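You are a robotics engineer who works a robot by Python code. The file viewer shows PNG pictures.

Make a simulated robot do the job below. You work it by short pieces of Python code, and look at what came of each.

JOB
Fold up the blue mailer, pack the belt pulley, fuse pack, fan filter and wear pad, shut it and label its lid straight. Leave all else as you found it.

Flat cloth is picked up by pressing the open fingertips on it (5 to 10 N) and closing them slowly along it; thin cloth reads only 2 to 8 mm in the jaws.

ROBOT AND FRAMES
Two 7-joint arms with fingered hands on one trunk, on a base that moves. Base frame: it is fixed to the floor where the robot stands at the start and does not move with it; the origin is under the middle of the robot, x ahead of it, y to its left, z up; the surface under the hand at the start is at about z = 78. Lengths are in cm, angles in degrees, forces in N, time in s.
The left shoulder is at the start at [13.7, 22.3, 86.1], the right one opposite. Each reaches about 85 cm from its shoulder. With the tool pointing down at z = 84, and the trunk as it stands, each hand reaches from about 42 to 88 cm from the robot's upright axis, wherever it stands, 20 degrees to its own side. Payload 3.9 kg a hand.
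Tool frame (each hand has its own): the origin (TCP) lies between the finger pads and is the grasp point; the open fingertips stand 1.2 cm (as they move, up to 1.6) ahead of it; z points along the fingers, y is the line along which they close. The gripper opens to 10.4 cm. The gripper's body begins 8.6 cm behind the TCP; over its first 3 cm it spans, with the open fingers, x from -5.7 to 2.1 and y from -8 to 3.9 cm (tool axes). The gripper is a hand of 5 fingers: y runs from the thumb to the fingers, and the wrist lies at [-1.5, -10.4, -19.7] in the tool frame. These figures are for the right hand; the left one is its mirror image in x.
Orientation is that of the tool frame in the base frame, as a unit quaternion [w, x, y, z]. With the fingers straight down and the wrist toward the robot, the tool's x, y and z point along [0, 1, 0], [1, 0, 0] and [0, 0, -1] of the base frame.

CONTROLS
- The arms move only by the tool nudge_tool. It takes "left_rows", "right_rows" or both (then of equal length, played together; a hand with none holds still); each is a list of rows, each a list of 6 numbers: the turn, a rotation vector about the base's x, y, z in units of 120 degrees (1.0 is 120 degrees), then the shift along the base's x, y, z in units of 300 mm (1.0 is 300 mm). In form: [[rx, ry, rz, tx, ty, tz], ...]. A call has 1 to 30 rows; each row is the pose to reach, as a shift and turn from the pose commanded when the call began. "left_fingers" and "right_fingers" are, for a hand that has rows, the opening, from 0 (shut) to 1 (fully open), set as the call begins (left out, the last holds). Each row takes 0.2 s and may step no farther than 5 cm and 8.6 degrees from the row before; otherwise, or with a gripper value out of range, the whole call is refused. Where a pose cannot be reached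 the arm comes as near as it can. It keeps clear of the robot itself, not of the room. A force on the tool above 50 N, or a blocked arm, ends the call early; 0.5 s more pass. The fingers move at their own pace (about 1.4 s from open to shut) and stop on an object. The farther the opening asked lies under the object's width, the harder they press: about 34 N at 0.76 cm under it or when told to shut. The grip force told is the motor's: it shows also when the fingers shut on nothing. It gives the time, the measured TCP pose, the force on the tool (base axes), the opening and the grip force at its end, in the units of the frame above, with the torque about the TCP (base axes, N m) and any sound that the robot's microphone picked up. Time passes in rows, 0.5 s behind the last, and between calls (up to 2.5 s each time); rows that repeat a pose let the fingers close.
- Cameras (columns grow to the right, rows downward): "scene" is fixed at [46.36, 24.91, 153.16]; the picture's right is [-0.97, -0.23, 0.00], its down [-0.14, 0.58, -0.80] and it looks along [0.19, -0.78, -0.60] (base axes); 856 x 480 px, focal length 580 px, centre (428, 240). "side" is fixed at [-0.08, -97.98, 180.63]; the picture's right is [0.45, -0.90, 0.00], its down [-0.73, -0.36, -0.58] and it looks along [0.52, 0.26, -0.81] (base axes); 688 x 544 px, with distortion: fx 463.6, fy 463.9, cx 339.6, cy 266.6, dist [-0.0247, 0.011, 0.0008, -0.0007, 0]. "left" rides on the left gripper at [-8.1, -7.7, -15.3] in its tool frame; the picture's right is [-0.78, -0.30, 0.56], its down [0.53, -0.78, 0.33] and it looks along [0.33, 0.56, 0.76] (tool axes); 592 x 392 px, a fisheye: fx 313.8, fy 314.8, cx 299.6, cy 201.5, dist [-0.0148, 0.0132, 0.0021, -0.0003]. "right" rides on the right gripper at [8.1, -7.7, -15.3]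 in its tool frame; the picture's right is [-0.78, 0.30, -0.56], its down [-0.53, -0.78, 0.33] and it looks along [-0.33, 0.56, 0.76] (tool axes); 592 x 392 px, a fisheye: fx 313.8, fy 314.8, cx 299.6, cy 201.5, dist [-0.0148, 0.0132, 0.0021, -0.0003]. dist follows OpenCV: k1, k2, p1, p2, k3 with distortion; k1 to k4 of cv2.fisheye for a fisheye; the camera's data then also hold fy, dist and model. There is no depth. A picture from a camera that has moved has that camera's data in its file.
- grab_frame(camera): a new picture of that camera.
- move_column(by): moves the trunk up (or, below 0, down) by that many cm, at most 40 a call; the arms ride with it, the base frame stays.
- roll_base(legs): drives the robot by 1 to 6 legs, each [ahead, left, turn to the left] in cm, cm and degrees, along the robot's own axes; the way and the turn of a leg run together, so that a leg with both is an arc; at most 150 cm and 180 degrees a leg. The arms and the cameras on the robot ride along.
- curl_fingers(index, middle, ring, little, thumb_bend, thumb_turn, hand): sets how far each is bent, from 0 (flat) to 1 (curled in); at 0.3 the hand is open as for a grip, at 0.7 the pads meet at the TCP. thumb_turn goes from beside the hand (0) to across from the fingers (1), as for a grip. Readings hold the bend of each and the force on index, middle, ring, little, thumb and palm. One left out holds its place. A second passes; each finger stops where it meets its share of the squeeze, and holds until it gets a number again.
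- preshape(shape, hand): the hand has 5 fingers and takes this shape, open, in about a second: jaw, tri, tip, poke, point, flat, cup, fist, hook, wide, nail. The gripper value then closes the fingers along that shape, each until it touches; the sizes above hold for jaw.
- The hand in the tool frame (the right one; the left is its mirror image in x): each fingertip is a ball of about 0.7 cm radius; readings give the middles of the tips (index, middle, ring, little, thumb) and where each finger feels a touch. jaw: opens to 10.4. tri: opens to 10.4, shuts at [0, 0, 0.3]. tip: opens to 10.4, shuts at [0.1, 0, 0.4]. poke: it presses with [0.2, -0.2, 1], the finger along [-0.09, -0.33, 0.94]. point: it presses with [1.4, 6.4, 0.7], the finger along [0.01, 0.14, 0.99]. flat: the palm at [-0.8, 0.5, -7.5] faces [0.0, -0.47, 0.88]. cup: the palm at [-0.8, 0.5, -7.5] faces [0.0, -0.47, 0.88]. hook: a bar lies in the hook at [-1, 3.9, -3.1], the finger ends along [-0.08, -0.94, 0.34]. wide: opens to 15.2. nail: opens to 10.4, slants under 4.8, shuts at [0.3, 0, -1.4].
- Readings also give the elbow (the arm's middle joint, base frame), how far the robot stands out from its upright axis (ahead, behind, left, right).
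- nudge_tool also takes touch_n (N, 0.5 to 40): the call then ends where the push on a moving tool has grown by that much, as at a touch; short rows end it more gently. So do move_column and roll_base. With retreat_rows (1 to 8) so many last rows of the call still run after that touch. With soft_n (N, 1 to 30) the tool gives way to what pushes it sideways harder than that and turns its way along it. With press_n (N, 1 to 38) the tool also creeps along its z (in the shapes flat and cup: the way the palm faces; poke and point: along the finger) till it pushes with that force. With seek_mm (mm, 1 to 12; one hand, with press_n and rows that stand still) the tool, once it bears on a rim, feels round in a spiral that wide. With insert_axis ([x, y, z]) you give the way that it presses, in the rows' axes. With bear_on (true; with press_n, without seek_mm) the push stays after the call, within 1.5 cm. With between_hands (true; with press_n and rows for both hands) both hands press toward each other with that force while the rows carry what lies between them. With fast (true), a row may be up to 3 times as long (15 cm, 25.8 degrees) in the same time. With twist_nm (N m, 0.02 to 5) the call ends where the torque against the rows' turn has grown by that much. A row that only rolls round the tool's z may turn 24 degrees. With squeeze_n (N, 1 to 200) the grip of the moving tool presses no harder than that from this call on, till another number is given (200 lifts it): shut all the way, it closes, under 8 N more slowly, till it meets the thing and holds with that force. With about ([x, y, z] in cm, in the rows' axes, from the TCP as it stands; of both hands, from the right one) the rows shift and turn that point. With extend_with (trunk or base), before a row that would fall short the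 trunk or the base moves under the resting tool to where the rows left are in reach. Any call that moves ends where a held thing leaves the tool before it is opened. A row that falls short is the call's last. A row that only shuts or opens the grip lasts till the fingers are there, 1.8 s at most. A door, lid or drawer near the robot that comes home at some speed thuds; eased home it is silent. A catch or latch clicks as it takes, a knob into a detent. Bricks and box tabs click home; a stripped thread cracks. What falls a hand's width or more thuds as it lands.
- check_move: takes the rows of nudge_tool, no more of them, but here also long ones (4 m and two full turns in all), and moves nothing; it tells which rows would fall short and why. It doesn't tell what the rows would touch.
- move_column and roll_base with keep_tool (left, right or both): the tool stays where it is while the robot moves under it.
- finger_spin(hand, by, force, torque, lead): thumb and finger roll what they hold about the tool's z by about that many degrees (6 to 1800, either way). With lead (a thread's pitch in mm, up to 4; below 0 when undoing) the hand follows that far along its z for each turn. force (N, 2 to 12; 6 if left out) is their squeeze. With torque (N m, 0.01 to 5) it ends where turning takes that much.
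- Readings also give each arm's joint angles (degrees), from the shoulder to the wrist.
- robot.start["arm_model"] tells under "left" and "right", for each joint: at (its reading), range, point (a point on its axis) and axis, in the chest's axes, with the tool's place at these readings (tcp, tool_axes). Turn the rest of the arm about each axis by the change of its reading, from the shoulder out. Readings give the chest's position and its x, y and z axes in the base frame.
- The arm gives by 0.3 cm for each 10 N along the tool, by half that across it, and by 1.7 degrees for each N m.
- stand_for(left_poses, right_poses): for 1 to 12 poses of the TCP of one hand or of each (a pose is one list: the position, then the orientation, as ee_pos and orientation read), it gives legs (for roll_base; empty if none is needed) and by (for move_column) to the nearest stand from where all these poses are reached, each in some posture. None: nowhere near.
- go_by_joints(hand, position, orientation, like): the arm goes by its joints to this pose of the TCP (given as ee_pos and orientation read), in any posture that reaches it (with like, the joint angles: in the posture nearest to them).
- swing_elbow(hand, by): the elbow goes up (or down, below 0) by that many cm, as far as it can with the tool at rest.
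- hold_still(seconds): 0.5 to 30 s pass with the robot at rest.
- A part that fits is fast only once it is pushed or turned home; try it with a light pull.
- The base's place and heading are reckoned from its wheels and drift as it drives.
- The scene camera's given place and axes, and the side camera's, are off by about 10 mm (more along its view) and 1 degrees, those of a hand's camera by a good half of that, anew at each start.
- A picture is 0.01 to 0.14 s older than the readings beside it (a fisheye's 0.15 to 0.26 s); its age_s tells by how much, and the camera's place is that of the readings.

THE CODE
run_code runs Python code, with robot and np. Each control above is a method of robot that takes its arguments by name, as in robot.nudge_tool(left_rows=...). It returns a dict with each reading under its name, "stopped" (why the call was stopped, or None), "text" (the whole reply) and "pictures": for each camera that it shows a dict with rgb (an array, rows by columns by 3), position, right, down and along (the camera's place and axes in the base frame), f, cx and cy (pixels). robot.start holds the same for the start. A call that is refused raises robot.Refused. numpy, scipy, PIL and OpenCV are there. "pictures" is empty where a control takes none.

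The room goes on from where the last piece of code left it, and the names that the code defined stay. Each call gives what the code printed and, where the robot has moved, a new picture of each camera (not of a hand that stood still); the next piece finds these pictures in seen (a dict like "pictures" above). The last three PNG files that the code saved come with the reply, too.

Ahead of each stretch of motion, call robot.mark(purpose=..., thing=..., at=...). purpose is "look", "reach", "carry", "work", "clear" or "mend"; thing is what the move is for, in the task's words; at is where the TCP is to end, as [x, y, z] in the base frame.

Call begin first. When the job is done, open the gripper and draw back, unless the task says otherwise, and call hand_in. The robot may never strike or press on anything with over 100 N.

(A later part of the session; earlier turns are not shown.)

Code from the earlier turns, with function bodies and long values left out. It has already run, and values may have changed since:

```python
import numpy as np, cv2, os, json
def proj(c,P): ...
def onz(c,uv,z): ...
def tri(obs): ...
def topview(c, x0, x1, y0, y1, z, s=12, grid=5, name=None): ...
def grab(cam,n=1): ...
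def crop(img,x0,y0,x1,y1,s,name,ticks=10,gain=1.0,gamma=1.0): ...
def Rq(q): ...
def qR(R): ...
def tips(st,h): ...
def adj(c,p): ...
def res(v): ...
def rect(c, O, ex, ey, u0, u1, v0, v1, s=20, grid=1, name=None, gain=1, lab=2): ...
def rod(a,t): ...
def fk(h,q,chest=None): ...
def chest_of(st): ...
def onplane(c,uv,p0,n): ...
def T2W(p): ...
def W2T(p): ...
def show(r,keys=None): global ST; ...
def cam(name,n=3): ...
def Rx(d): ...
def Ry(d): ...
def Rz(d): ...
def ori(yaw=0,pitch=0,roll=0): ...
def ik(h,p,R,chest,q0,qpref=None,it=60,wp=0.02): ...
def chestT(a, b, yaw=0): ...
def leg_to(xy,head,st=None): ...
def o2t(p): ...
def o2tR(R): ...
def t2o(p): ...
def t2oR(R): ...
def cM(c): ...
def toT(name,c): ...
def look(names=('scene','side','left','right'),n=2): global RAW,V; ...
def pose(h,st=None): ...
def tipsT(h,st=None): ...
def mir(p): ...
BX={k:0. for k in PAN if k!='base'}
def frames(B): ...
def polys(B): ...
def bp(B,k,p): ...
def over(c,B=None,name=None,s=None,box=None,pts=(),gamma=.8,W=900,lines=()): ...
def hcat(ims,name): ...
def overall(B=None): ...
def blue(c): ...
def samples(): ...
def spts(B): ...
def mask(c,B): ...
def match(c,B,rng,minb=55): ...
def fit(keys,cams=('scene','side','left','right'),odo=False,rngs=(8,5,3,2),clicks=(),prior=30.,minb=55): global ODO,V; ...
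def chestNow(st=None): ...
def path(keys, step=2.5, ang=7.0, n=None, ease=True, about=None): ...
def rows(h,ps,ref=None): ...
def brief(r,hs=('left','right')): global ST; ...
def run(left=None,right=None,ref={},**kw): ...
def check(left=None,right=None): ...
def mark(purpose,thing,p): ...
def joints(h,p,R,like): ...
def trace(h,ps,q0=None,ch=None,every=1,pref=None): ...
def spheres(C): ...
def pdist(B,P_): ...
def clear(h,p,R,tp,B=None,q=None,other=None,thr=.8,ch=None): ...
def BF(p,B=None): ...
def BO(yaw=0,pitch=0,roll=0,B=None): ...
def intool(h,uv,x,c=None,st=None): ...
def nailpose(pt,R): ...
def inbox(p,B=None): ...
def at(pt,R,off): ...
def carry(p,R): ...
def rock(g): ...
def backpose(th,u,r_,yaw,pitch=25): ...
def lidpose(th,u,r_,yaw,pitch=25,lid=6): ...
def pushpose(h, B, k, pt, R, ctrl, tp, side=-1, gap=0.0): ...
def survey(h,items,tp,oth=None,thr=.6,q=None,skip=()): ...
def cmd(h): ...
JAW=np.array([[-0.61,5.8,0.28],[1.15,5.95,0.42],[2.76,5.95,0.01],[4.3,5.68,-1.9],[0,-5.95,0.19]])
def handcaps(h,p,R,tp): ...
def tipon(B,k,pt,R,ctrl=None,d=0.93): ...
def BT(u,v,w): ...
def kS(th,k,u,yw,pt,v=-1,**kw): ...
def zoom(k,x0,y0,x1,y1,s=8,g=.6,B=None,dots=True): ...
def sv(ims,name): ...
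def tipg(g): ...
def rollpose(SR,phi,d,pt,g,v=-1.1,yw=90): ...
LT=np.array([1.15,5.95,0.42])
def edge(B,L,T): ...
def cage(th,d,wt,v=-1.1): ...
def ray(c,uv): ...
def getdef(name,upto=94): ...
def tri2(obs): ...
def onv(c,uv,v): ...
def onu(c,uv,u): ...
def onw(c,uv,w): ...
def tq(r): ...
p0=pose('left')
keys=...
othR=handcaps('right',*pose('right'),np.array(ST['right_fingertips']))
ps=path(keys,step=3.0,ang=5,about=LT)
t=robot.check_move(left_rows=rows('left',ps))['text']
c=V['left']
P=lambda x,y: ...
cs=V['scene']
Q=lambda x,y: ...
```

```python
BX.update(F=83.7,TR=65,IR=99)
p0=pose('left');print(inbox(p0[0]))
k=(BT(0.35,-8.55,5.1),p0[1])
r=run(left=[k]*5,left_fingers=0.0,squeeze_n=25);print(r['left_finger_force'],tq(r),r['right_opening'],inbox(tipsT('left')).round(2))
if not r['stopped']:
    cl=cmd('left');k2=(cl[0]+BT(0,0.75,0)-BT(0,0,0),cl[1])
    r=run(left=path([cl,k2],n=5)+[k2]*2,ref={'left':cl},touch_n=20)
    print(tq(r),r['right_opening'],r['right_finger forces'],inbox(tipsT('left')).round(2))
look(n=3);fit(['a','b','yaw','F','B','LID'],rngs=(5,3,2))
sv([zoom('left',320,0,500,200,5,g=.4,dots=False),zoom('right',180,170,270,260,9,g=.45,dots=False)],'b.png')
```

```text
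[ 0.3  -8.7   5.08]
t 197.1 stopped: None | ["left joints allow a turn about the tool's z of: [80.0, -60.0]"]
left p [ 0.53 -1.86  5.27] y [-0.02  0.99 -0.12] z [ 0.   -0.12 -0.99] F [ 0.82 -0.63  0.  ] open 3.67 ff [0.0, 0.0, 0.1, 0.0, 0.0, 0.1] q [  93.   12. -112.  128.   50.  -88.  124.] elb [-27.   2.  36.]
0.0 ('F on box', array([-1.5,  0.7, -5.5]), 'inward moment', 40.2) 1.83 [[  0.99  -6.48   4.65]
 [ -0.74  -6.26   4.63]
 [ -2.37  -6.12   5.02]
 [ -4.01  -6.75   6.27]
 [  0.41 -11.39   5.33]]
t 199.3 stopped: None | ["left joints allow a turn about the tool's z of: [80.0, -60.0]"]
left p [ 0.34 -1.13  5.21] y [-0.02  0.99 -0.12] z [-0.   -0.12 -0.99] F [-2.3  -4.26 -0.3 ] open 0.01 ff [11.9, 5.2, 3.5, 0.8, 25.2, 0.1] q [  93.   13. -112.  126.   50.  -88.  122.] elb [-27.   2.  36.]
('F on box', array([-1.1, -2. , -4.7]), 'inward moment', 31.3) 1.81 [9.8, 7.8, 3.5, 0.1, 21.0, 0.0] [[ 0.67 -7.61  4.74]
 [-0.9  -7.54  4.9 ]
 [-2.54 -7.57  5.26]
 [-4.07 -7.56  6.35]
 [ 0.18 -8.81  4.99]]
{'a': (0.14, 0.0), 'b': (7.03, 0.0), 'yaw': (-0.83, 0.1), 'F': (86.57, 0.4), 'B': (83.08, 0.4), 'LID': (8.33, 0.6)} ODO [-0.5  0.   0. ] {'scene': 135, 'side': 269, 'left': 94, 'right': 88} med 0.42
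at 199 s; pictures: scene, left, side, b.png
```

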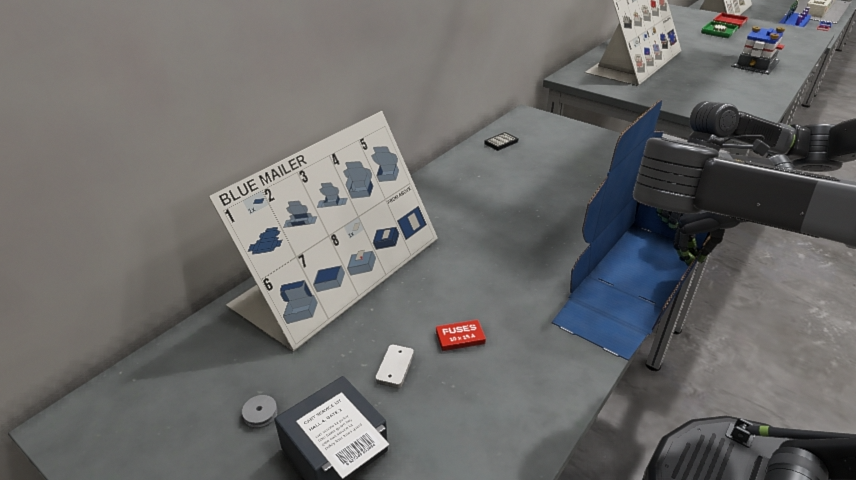

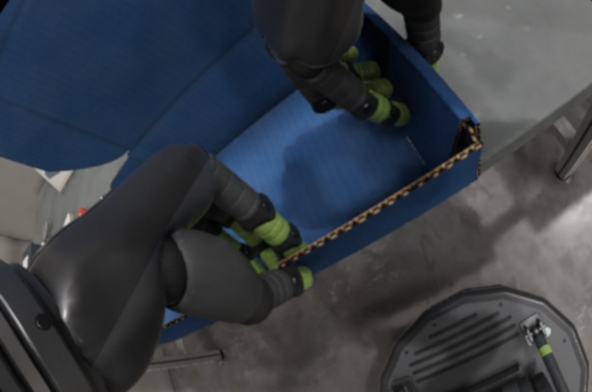

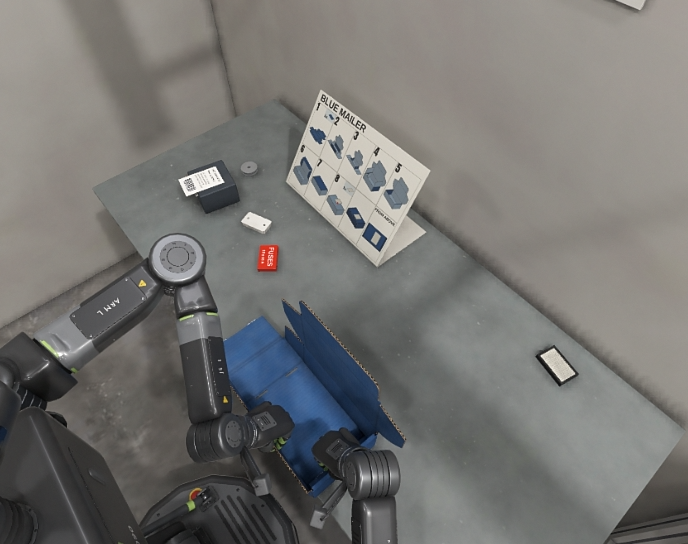

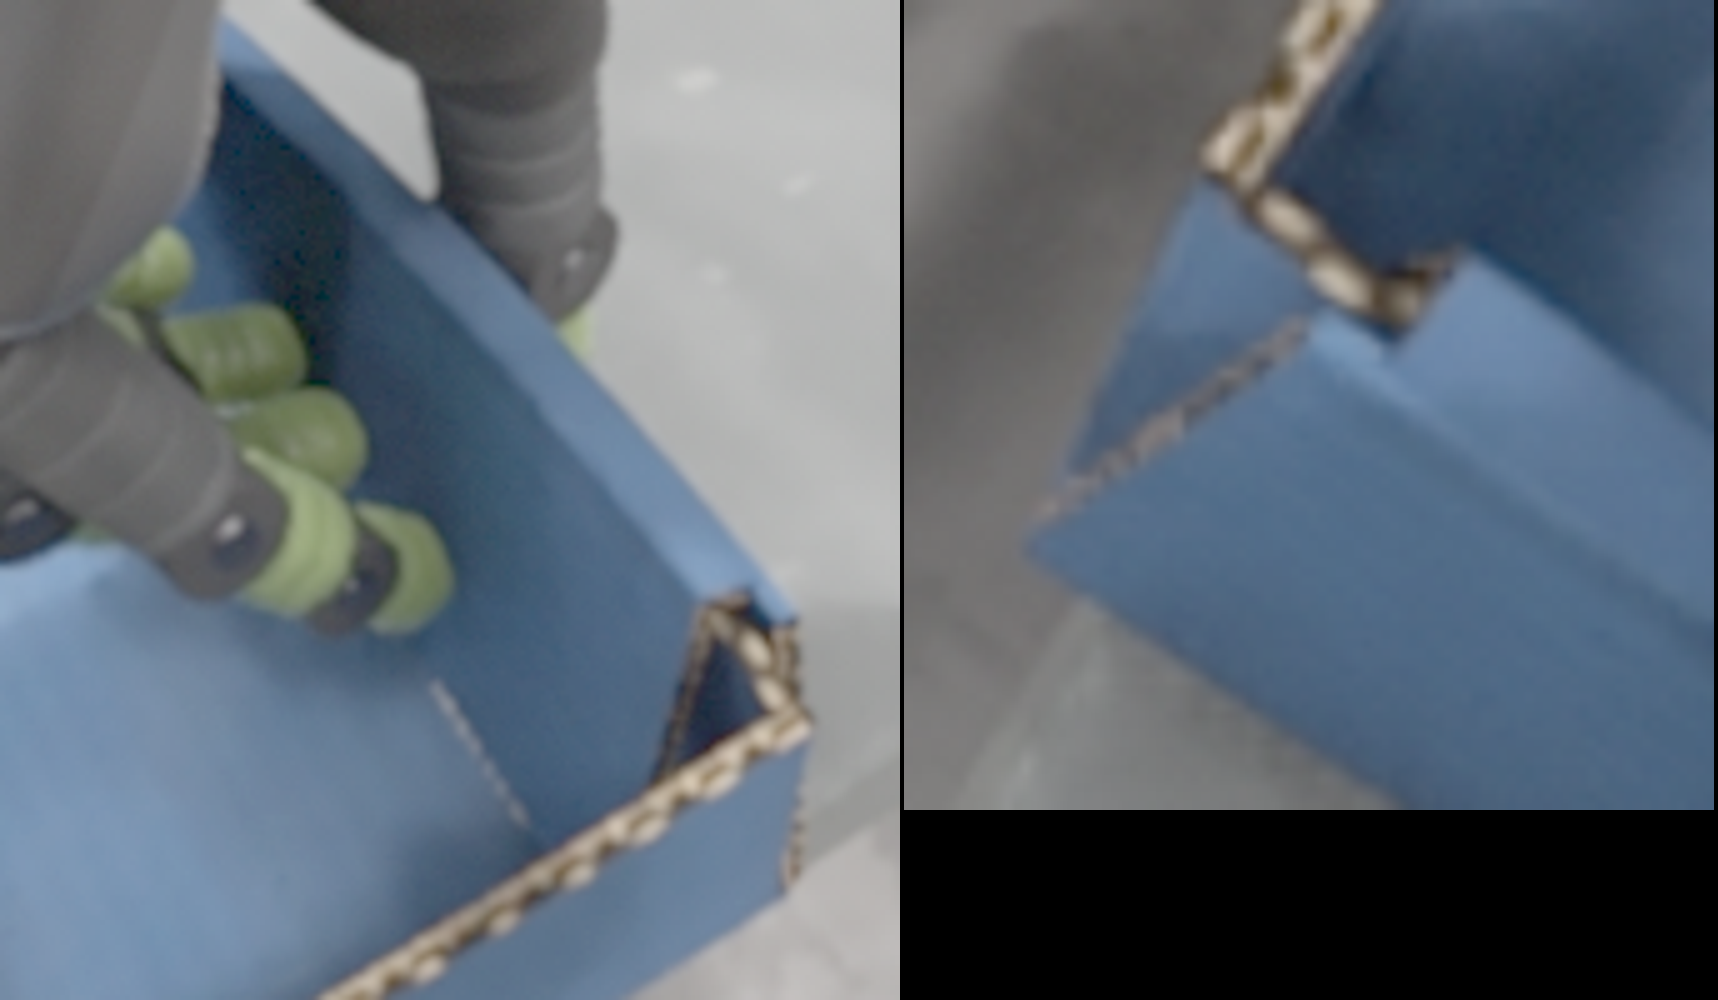

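```python
cr=cmd('right');print(inbox(cr[0]),inbox(pose('right')[0]))
k=(cr[0]+np.array([0,0,-2.6]),cr[1])
mark('work','right side wall of the blue mailer (press tabs home)',k[0])
r=run(right=path([cr,k],n=8)+[k]*3,ref={'right':cr},touch_n=36)
print(tq(r),r['right_opening'],r['right_finger forces'],inbox(tipsT('right')).round(2),r['left_finger forces'])
look(n=3);fit(['a','b','yaw','F','B','LID'],rngs=(5,3,2))
sv([zoom('left',320,0,500,200,5,g=.4,dots=False),zoom('right',170,170,270,270,9,g=.45,dots=False)],'b.png')
```

```text
[11.8  -2.18  4.5 ] [11.84 -1.9   4.65]
t 201.8 stopped: None | ["right joints allow a turn about the tool's z of: [110.0, -160.0]"]
right p [11.7  4.9  3.4] y [-0.99 -0.03 -0.13] z [ 0.13  0.02 -0.99] F [ 4.43 -0.16 34.5 ] open 1.77 ff [10.3, 10.7, 3.6, 0.0, 25.5, 0.0] q [ 41.  36. -44. 110.  72. -86. -40.] elb [ 41. -13.  16.]
('F on box', array([ -4.3,   0.3, -35.6]), 'inward moment', 64.3) 1.77 [10.3, 10.7, 3.6, 0.0, 25.5, 0.0] [[10.32 -2.73  2.6 ]
 [10.12 -0.83  3.22]
 [10.28  0.77  3.39]
 [ 9.68  2.12  4.44]
 [13.11 -1.67  3.11]] [12.3, 5.3, 3.6, 2.2, 23.5, 0.0]
{'a': (0.11, 0.0), 'b': (7.08, 0.0), 'yaw': (-0.74, 0.1), 'F': (86.42, 0.4), 'B': (83.51, 0.4), 'LID': (8.01, 0.6)} ODO [-0.5  0.   0. ] {'scene': 140, 'side': 269, 'left': 87, 'right': 89} med 0.46
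at 202 s; pictures: scene, right, side, b.png
```

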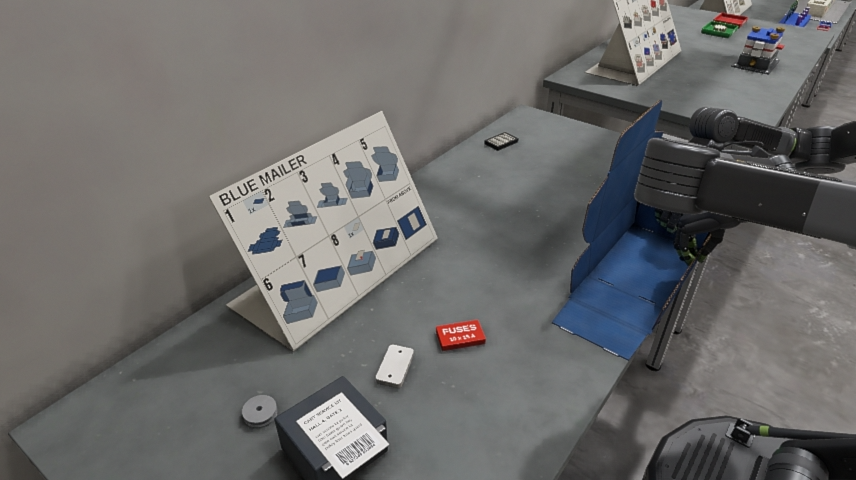

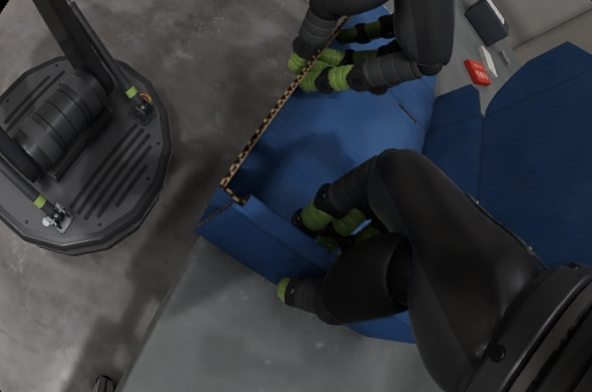

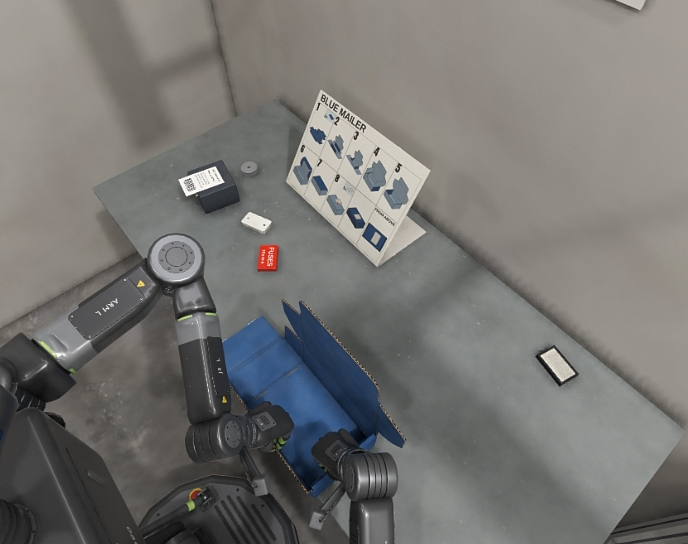

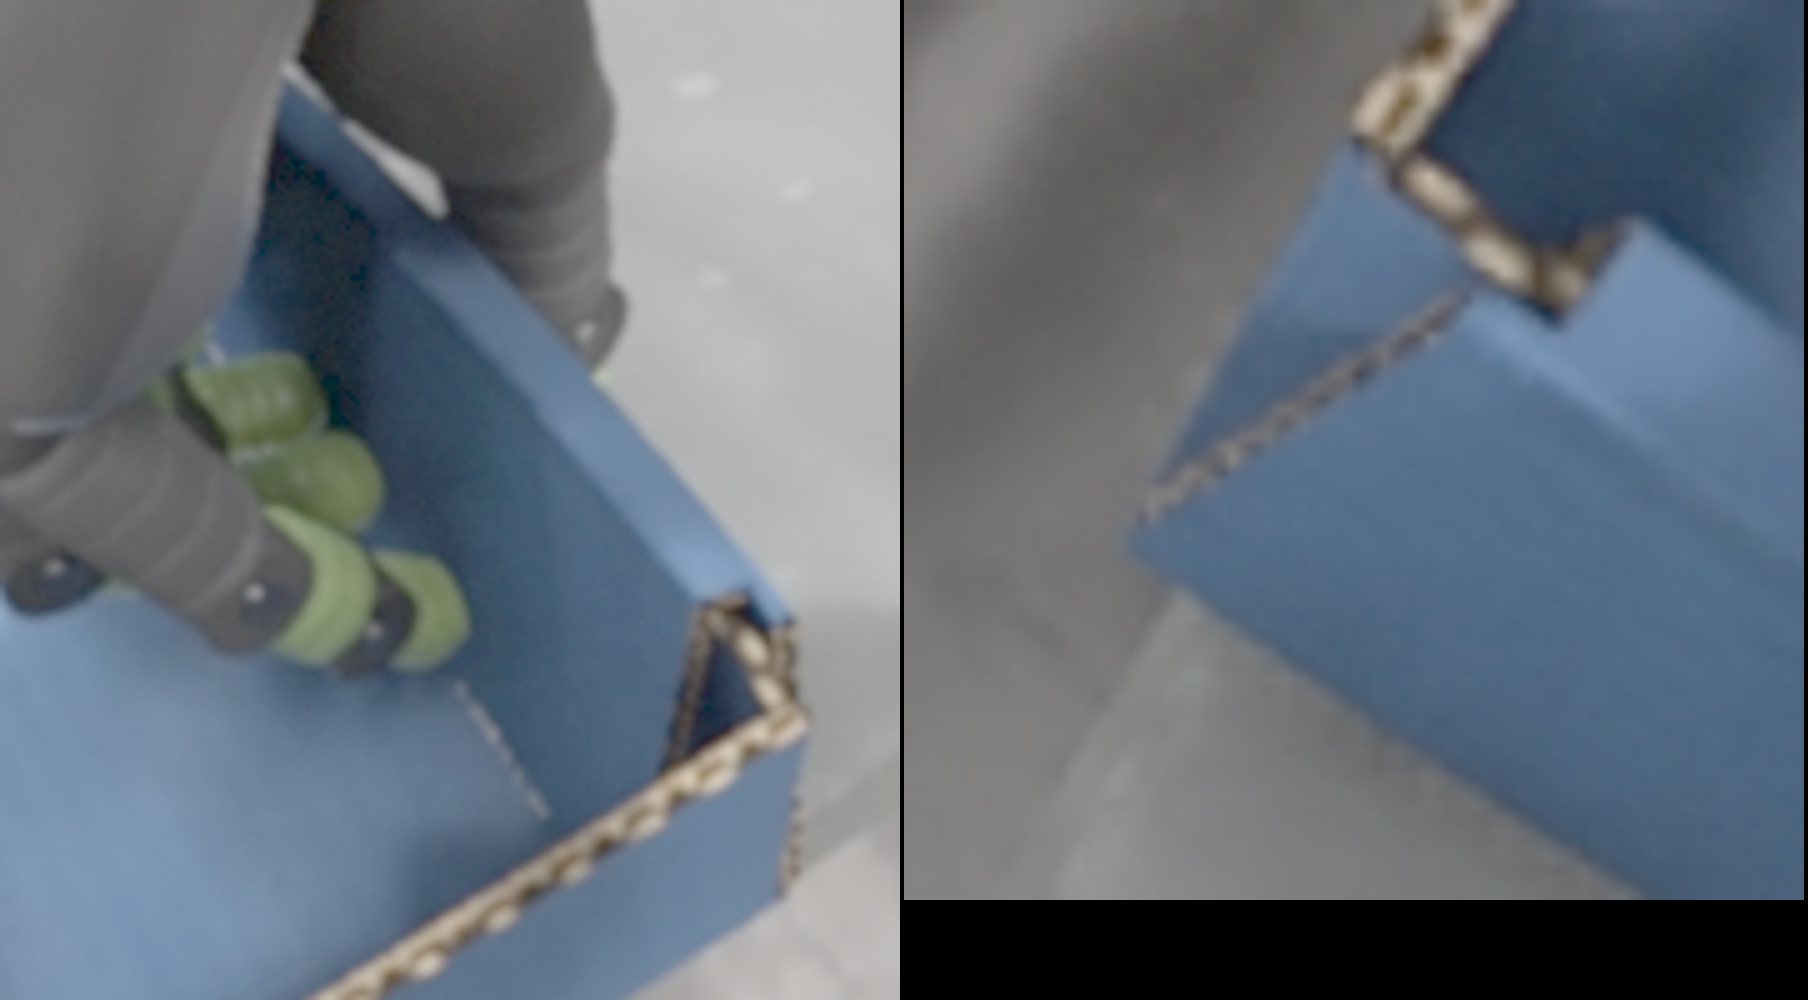

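```python
cr=cmd('right');k=(cr[0]+np.array([0,0,0.85]),cr[1])
r=run(right=path([cr,k],n=2),ref={'right':cr});print(tq(r),r['right_opening'])
cl=cmd('left');k2=(cl[0]+BT(0,0.9,0)-BT(0,0,0),cl[1])
mark('mend','front wall of the blue mailer (push upright)',k2[0])
r=run(left=path([cl,k2],n=6)+[k2]*2,ref={'left':cl},touch_n=18)
print(tq(r),r['right_opening'],r['right_finger forces'],inbox(tipsT('left')).round(2))
look(n=3);fit(['a','b','yaw','F','B','LID'],rngs=(5,3,2))
sv([zoom('left',320,0,500,200,5,g=.4,dots=False),zoom('right',170,170,270,270,9,g=.45,dots=False)],'b.png')
```

```text
t 202.6 stopped: None | ["right joints allow a turn about the tool's z of: [110.0, -160.0]"]
right p [11.57  5.08  3.49] y [-0.99 -0.03 -0.13] z [ 0.13  0.02 -0.99] F [-2.2   1.56 17.2 ] open 1.88 ff [7.2, 6.6, 1.7, 0.0, 10.8, 0.0] q [ 41.  36. -44. 110.  72. -86. -39.] elb [ 40. -13.  16.]
('F on box', array([  2.2,  -1.6, -17.2]), 'inward moment', 21.4) 1.88
t 204.4 stopped: None | ["left joints allow a turn about the tool's z of: [80.0, -70.0]"]
left p [ 0.02 -0.59  5.23] y [-0.02  0.99 -0.12] z [-0.   -0.12 -0.99] F [-6.2  -8.11  0.  ] open 0.01 ff [10.0, 3.6, 3.1, 2.5, 28.2, 0.0] q [  93.   13. -112.  126.   50.  -87.  121.] elb [-28.   2.  36.]
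('F on box', array([ -3.7,  -5.3, -16.8]), 'inward moment', 41.2) 1.7 [10.1, 7.9, 2.3, 0.0, 21.9, 0.1] [[ 0.77 -7.45  4.81]
 [-1.06 -7.35  4.85]
 [-2.74 -7.42  5.28]
 [-4.26 -7.55  6.43]
 [-0.06 -8.71  5.  ]]
{'a': (0.18, 0.0), 'b': (7.55, 0.0), 'yaw': (-2.35, 0.1), 'F': (86.01, 0.4), 'B': (83.38, 0.4), 'LID': (8.49, 0.5)} ODO [-0.5  0.   0. ] {'scene': 177, 'side': 264, 'left': 93, 'right': 76} med 0.39
at 204 s; pictures: scene, left, side, b.png
```

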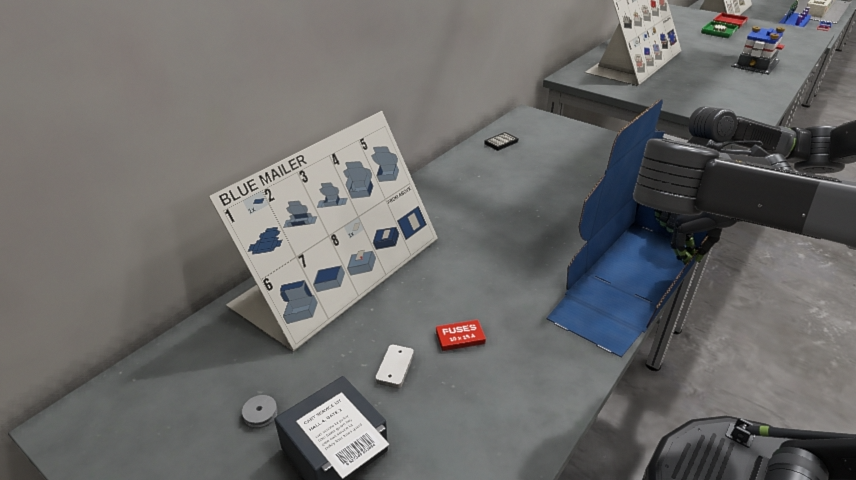

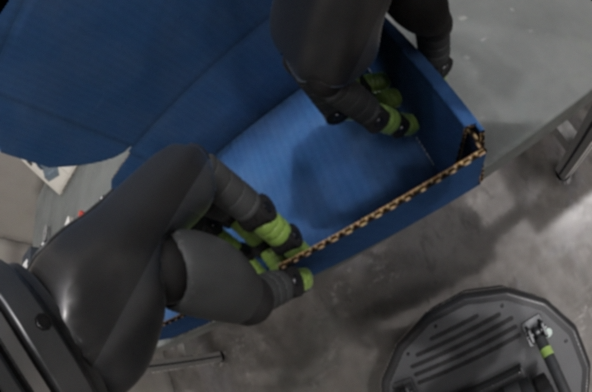

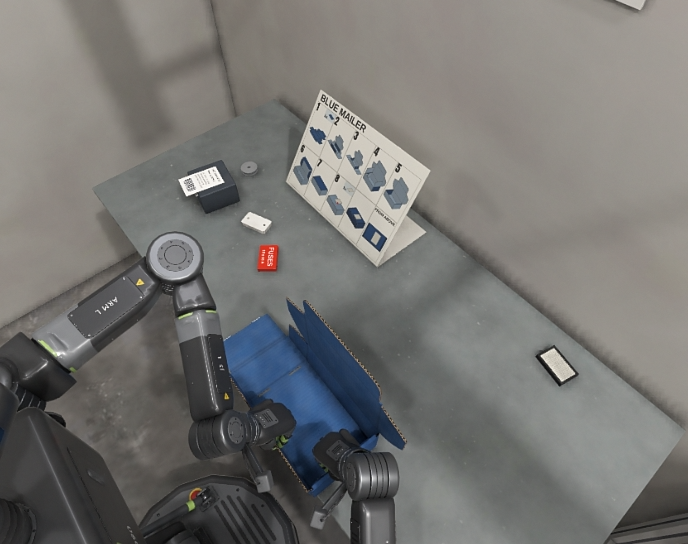

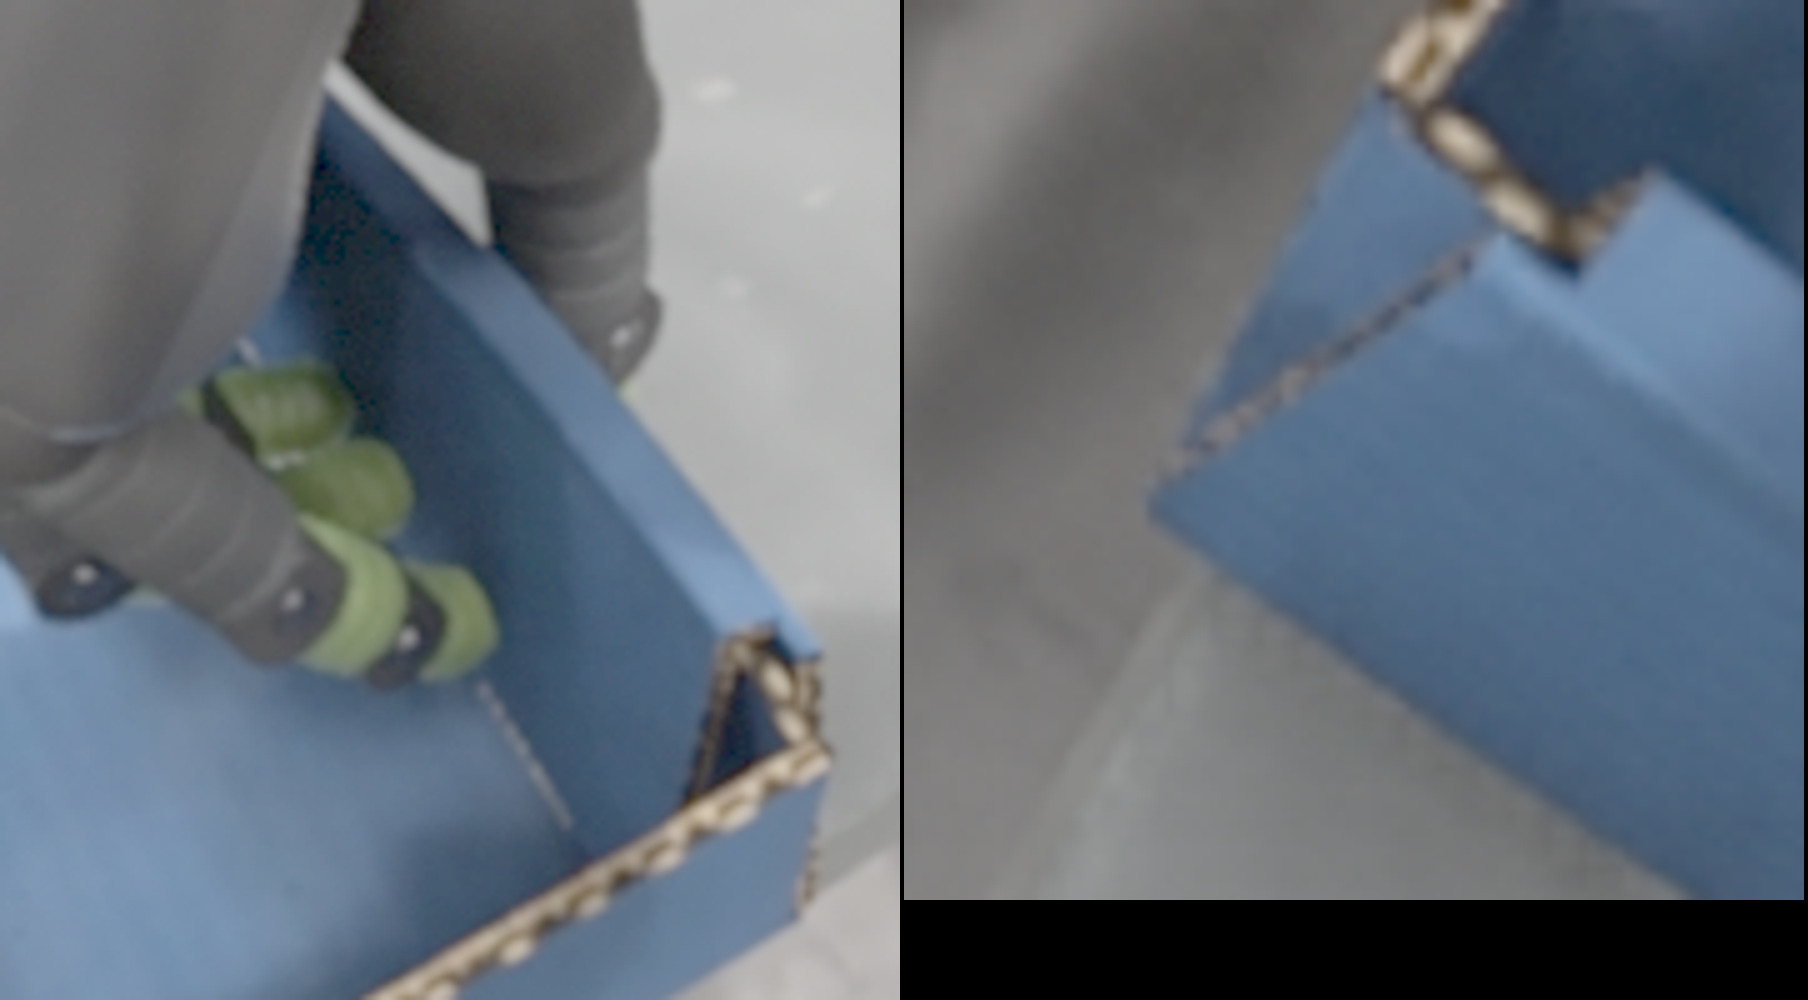

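```python
mark('mend','left ears of the blue mailer (hold both long walls upright)',BT(-15,0,4))
r=robot.preshape(shape='wide',hand='left');brief(r);print(r['left_fingertips'],r['left_bend'],tq(r))
look(n=2);fit(['a','b','yaw','F','B','LID'],rngs=(5,3,2));overall()
```

```text
t 205.3 stopped: None | []
left p [ 0.5  -0.12  5.41] y [-0.02  0.99 -0.12] z [ 0.   -0.12 -0.99] F [-0.88  0.27  0.1 ] open 14.81 ff [0.0, 0.0, 0.0, 0.0, 0.0, 0.1] q [  93.   13. -112.  125.   50.  -87.  121.] elb [-28.   2.  36.]
right p [12.    5.19  3.45] y [-0.99 -0.03 -0.14] z [ 0.14  0.01 -0.99] F [ 3.28  3.26 17.8 ] open 1.68 ff [9.9, 8.6, 2.5, 0.0, 21.7, 0.1] q [ 41.  36. -44. 110.  72. -86. -39.] elb [ 40. -13.  16.]
[[-0.64, 7.96, -1.3], [1.04, 7.97, -1.03], [2.94, 7.99, -1.53], [4.88, 7.18, -3.0], [-0.01, -7.79, -0.99]] [0.16, 0.18, 0.15, 0.08, 0.01, 1.0] ('F on box', array([ -3.3,  -3.3, -17.8]), 'inward moment', 41.2)
{'a': (0.2, 0.0), 'b': (7.56, 0.0), 'yaw': (-2.47, 0.1), 'F': (86.3, 0.4), 'B': (83.42, 0.4), 'LID': (8.42, 0.5)} ODO [-0.5  0.   0. ] {'scene': 195, 'side': 270, 'left': 96, 'right': 100} med 0.43
at 205 s; pictures: scene, left, side, a.png, b.png
```

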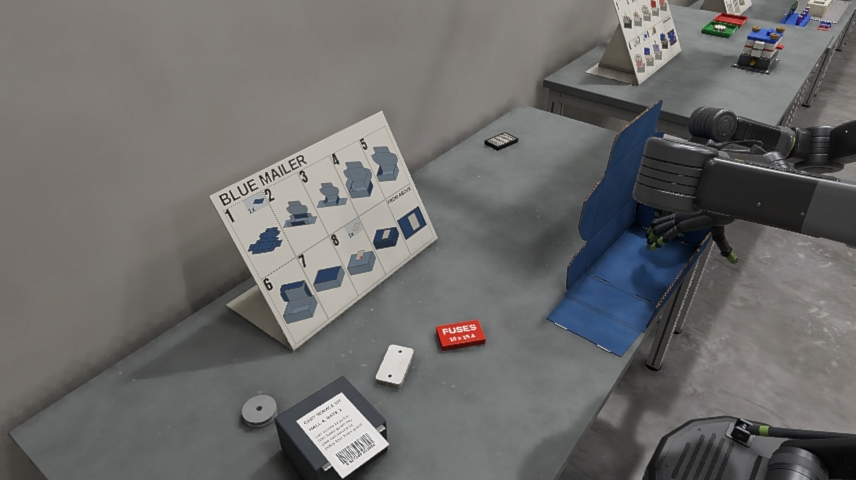

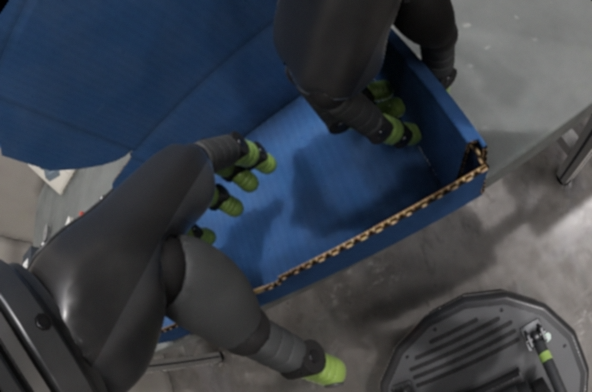

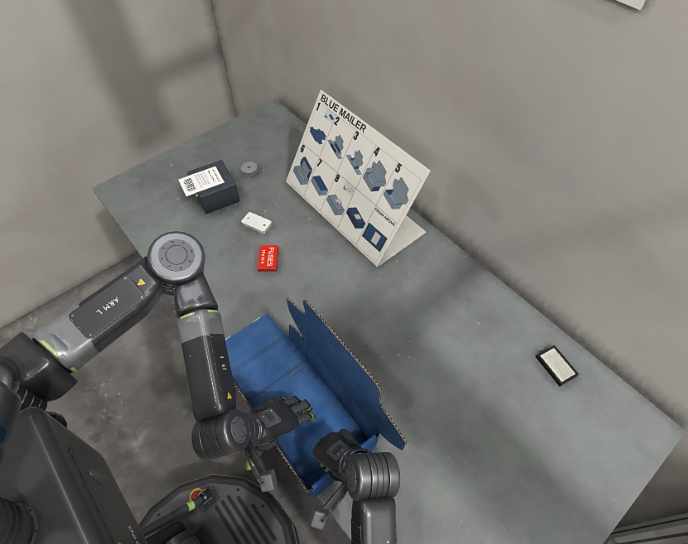

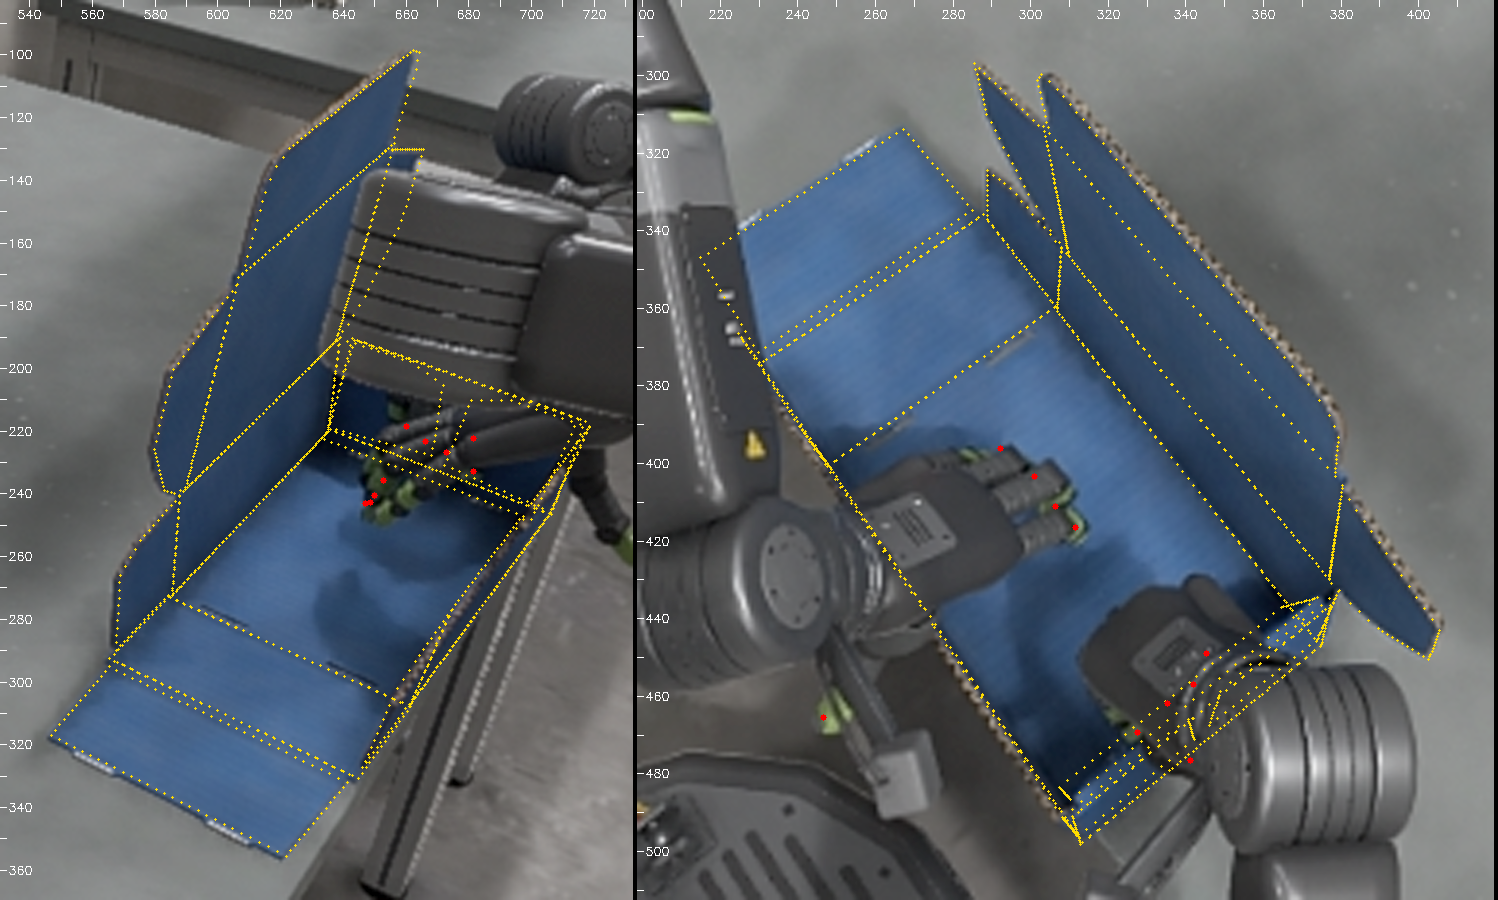

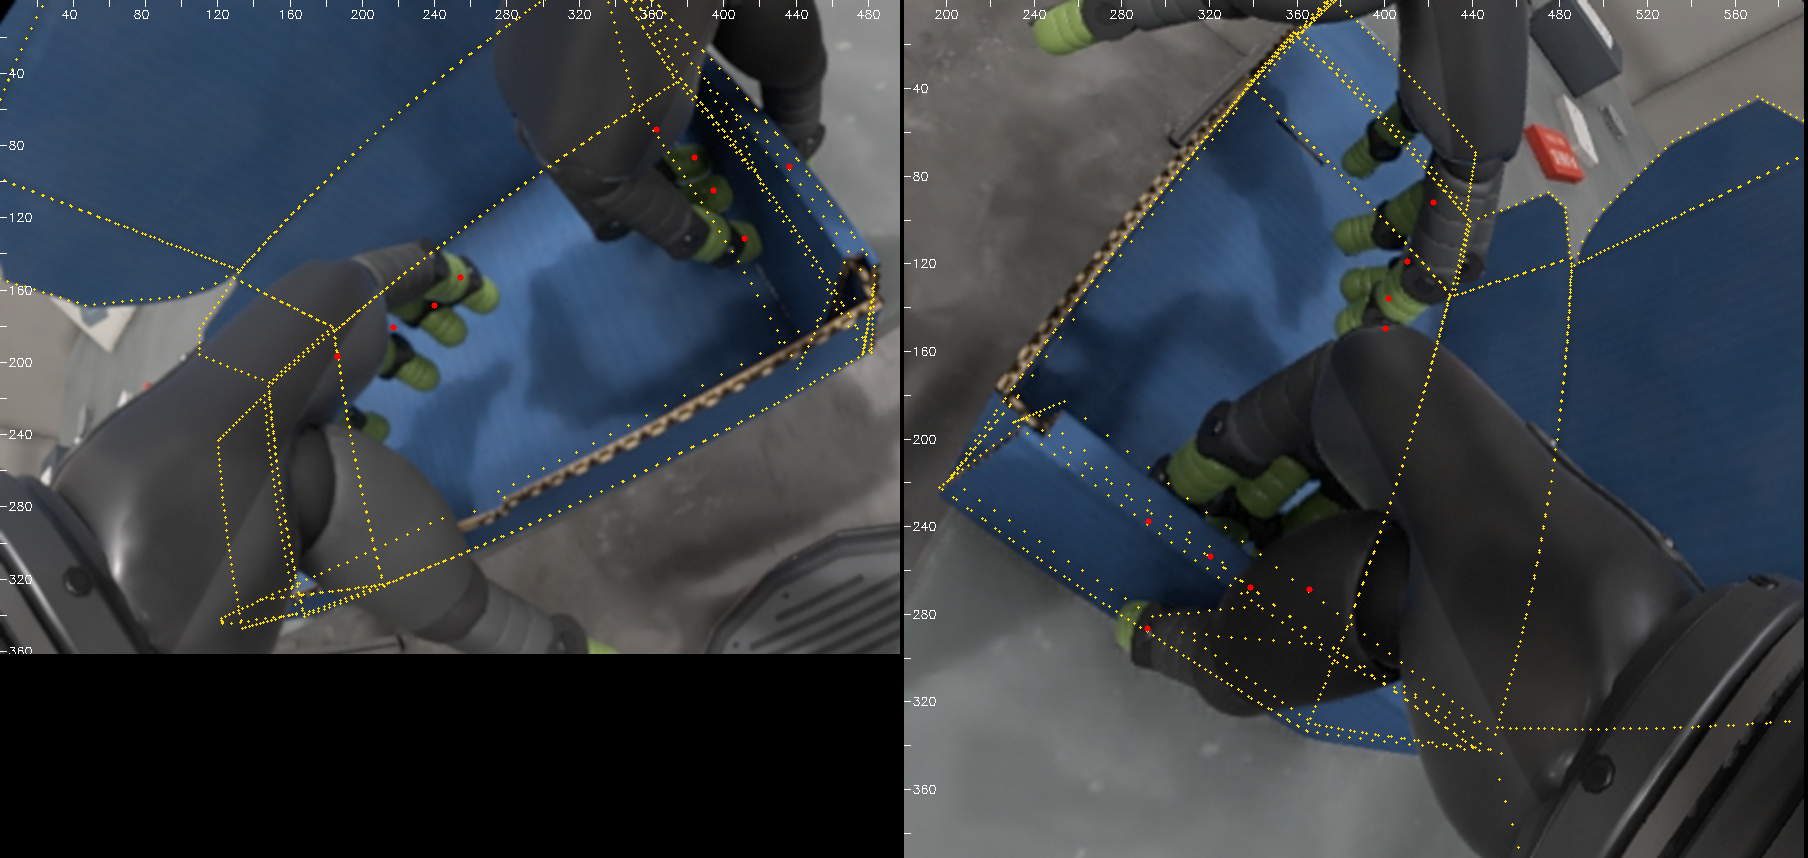

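```python
r=robot.hold_still(seconds=0.5);brief(r,['left']);WIDE=np.array(r['left_fingertips']);print(WIDE)
WT=WIDE[4];BX.update(F=84,B=83.5)
K=[('k1',at(BT(-8,-13.2,6.2),BO(3,2),WT),{}),('k2',at(BT(-16.4,-10.9,5.9),BO(4,10),WT),{}),('k2b',at(BT(-16.4,-8.5,5.9),BO(4,10),WT),dict(EFL=25)),('k3',at(BT(-16.4,-6.4,5.9),BO(4,10),WT),dict(EFL=43)),
 ('k4',at(BT(-16.4,-6.5,5.9),BO(4,1),WT),dict(EFL=45)),('k5',at(BT(-16.2,-8.1,5.7),BO(3.5,0),WT),dict(EFL=33,EBL=30)),('k6',at(BT(-14.7,-8.15,5.6),BO(2.5,0),WT),dict(EFL=48,EBL=45))]
othR=handcaps('right',*pose('right'),np.array(ST['right_fingertips']))
survey('left',[(n,k,dict(BX,**d)) for n,k,d in K],WIDE,othR,thr=.8)
for n,k,d in K: print(n,inbox(k[0]+k[1]@WIDE[0]).round(1),inbox(k[0]+k[1]@WIDE[1]).round(1))
```

```text
t 205.8 stopped: None | []
left p [ 0.5  -0.16  5.36] y [-0.02  0.99 -0.12] z [ 0.   -0.12 -0.99] F [-0.09 -0.8   0.1 ] open 15.17 ff [0.1, 0.0, 0.1, 0.1, 0.0, 0.1] q [  93.   13. -112.  125.   50.  -87.  121.] elb [-28.   2.  36.]
[[-0.59  8.21 -1.47]
 [ 1.18  8.29 -1.28]
 [ 2.86  8.33 -1.75]
 [ 4.63  7.65 -3.68]
 [ 0.03 -8.42 -1.5 ]]
k1 [  89.   32. -115.  133.   31.  -87.  113.] 0.0 elb [-38.  -2.  34.] wr [-10.  -8.  24.] {}
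k2 [  83.   52. -112.  137.   16.  -81.  102.] 0.0 elb [-47.  -9.  32.] wr [-18.  -8.  23.] {'th/EFL': 0.8}
k2b [  79.   52. -105.  133.   17.  -79.   97.] 0.0 elb [-47. -10.  31.] wr [-18.  -5.  23.] {'th/EFL': 0.2}
k3 [  76.   52. -100.  129.   19.  -78.   93.] 0.0 elb [-47. -10.  30.] wr [-18.  -3.  23.] {'th/EFL': -0.1, 'f0/DL': -0.1}
k4 [ 76.  51. -96. 125.  31. -75.  87.] 0.0 elb [-46.  -9.  30.] wr [-18.  -1.  24.] {'th/EFL': -0.1, 'f0/EBL': -0.0, 'f2/EBL': 0.7, 'f1/EBL': 0.1, 'f0/DL': 0.2}
k5 [ 74.  51. -95. 127.  31. -77.  87.] 0.0 elb [-47. -10.  29.] wr [-18.  -2.  24.] {'th/EFL': -0.1, 'f0/EBL': 0.2}
k6 [ 72.  48. -93. 126.  30. -79.  86.] 0.0 elb [-45.  -9.  28.] wr [-16.  -2.  24.] {'th/EFL': -0.1, 'f0/EBL': -0.1}
k1 [-8.3  3.4  6.8] [-10.    3.4   6.6]
k2 [-16.9   5.5   8.8] [-18.7   5.5   8.6]
k2b [-16.9   7.9   8.8] [-18.7   7.9   8.6]
k3 [-16.9  10.    8.8] [-18.7  10.    8.6]
k4 [-16.9  10.1   6.2] [-18.7  10.1   6. ]
k5 [-16.6   8.5   5.7] [-18.4   8.5   5.5]
k6 [-14.8   8.5   5.6] [-16.6   8.5   5.4]
at 206 s; pictures: scene, left, side
```

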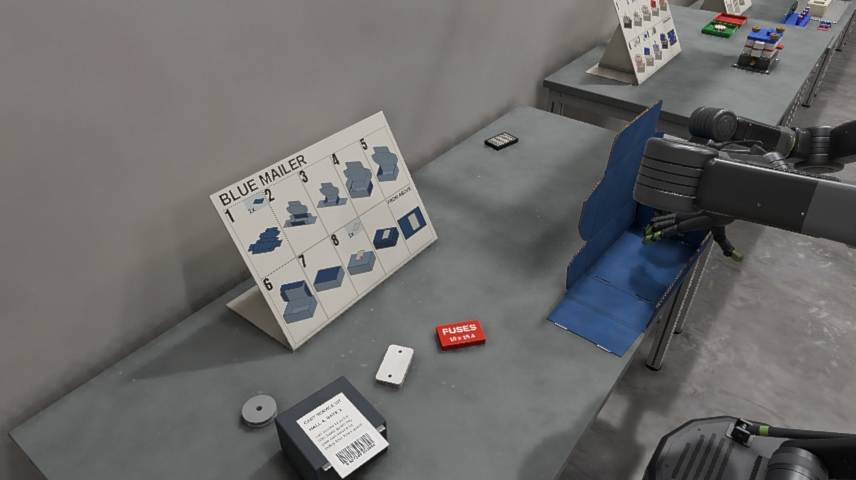

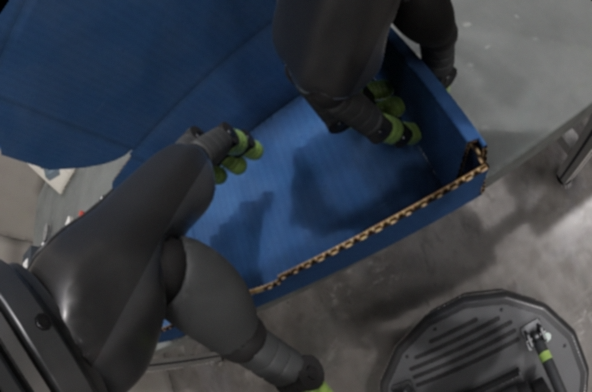

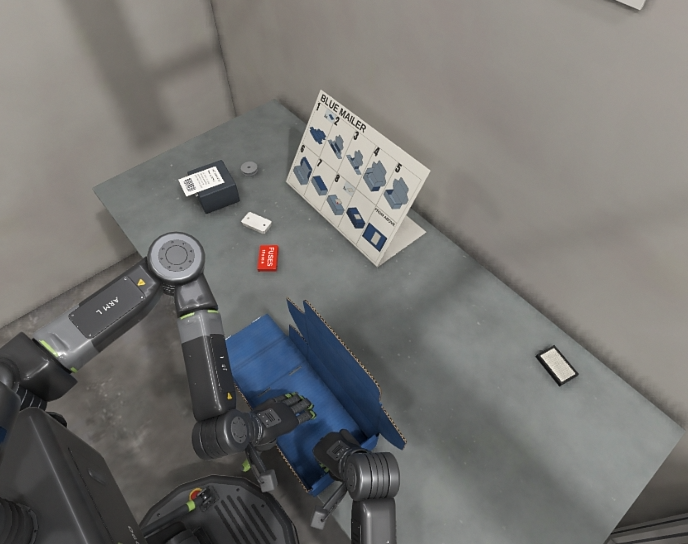

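```python
k1=at(BT(-8,-13.2,6.2),BO(4,2),WT);k2=at(BT(-16.5,-10.9,5.9),BO(6.5,10),WT);k3=at(BT(-16.5,-6.4,5.9),BO(6.5,10),WT)
k4=at(BT(-16.4,-6.5,5.9),BO(5,1),WT);k5=at(BT(-16.1,-8.2,5.7),BO(3.5,0),WT);k6=at(BT(-14.8,-8.25,5.6),BO(2.5,0),WT)
p1=path([pose('left'),k1,k2],step=3,about=WT);p2=path([k2,k3,k4,k5,k6],step=1.2,ang=3.5,about=WT);print(len(p1),len(p2))
r=run(left=p1+p2+[p2[-1]])
print(inbox(tipsT('left')).round(2),r['left_finger forces'],r.get('left_touch'),tq(r))
look(n=2);BX.update(EFL=47,EBL=45);fit(['a','b','yaw','B','LID'],rngs=(5,3,2));overall()
```

```text
8 10
t 210.1 stopped: None | ["left joints allow a turn about the tool's z of: [50.0, -90.0]"]
left p [-15.57   9.13   5.3 ] y [-0.04  1.    0.07] z [ 0.01  0.07 -1.  ] F [-14.85   1.88  20.8 ] open 15.18 ff [15.8, 11.7, 0.0, 0.0, 1.4, 0.0] q [  95.   45. -120.  128.   29.  -72.  105.] elb [-44.  -6.  37.]
[[-16.22   9.38   7.84]
 [-18.02   9.03   7.3 ]
 [-19.38   8.81   7.61]
 [-21.11   7.99   9.54]
 [-15.1   -7.49   6.2 ]] [15.8, 11.7, 0.0, 0.0, 1.4, 0.0] [[-0.33, 8.64, -1.61], [1.42, 8.46, -0.88], None, None, [-0.6, -5.79, -2.79]] ('F on box', array([ -6.6,   1.5, -12. ]), 'inward moment', 31.8)
{'a': (0.48, 0.0), 'b': (7.91, 0.0), 'yaw': (-5.48, 0.1), 'B': (84.4, 0.4), 'LID': (7.8, 0.5)} ODO [-0.5  0.   0. ] {'scene': 168, 'side': 181, 'left': 38, 'right': 79} med 0.45
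at 211 s; pictures: scene, right, left, side, a.png, b.png
```

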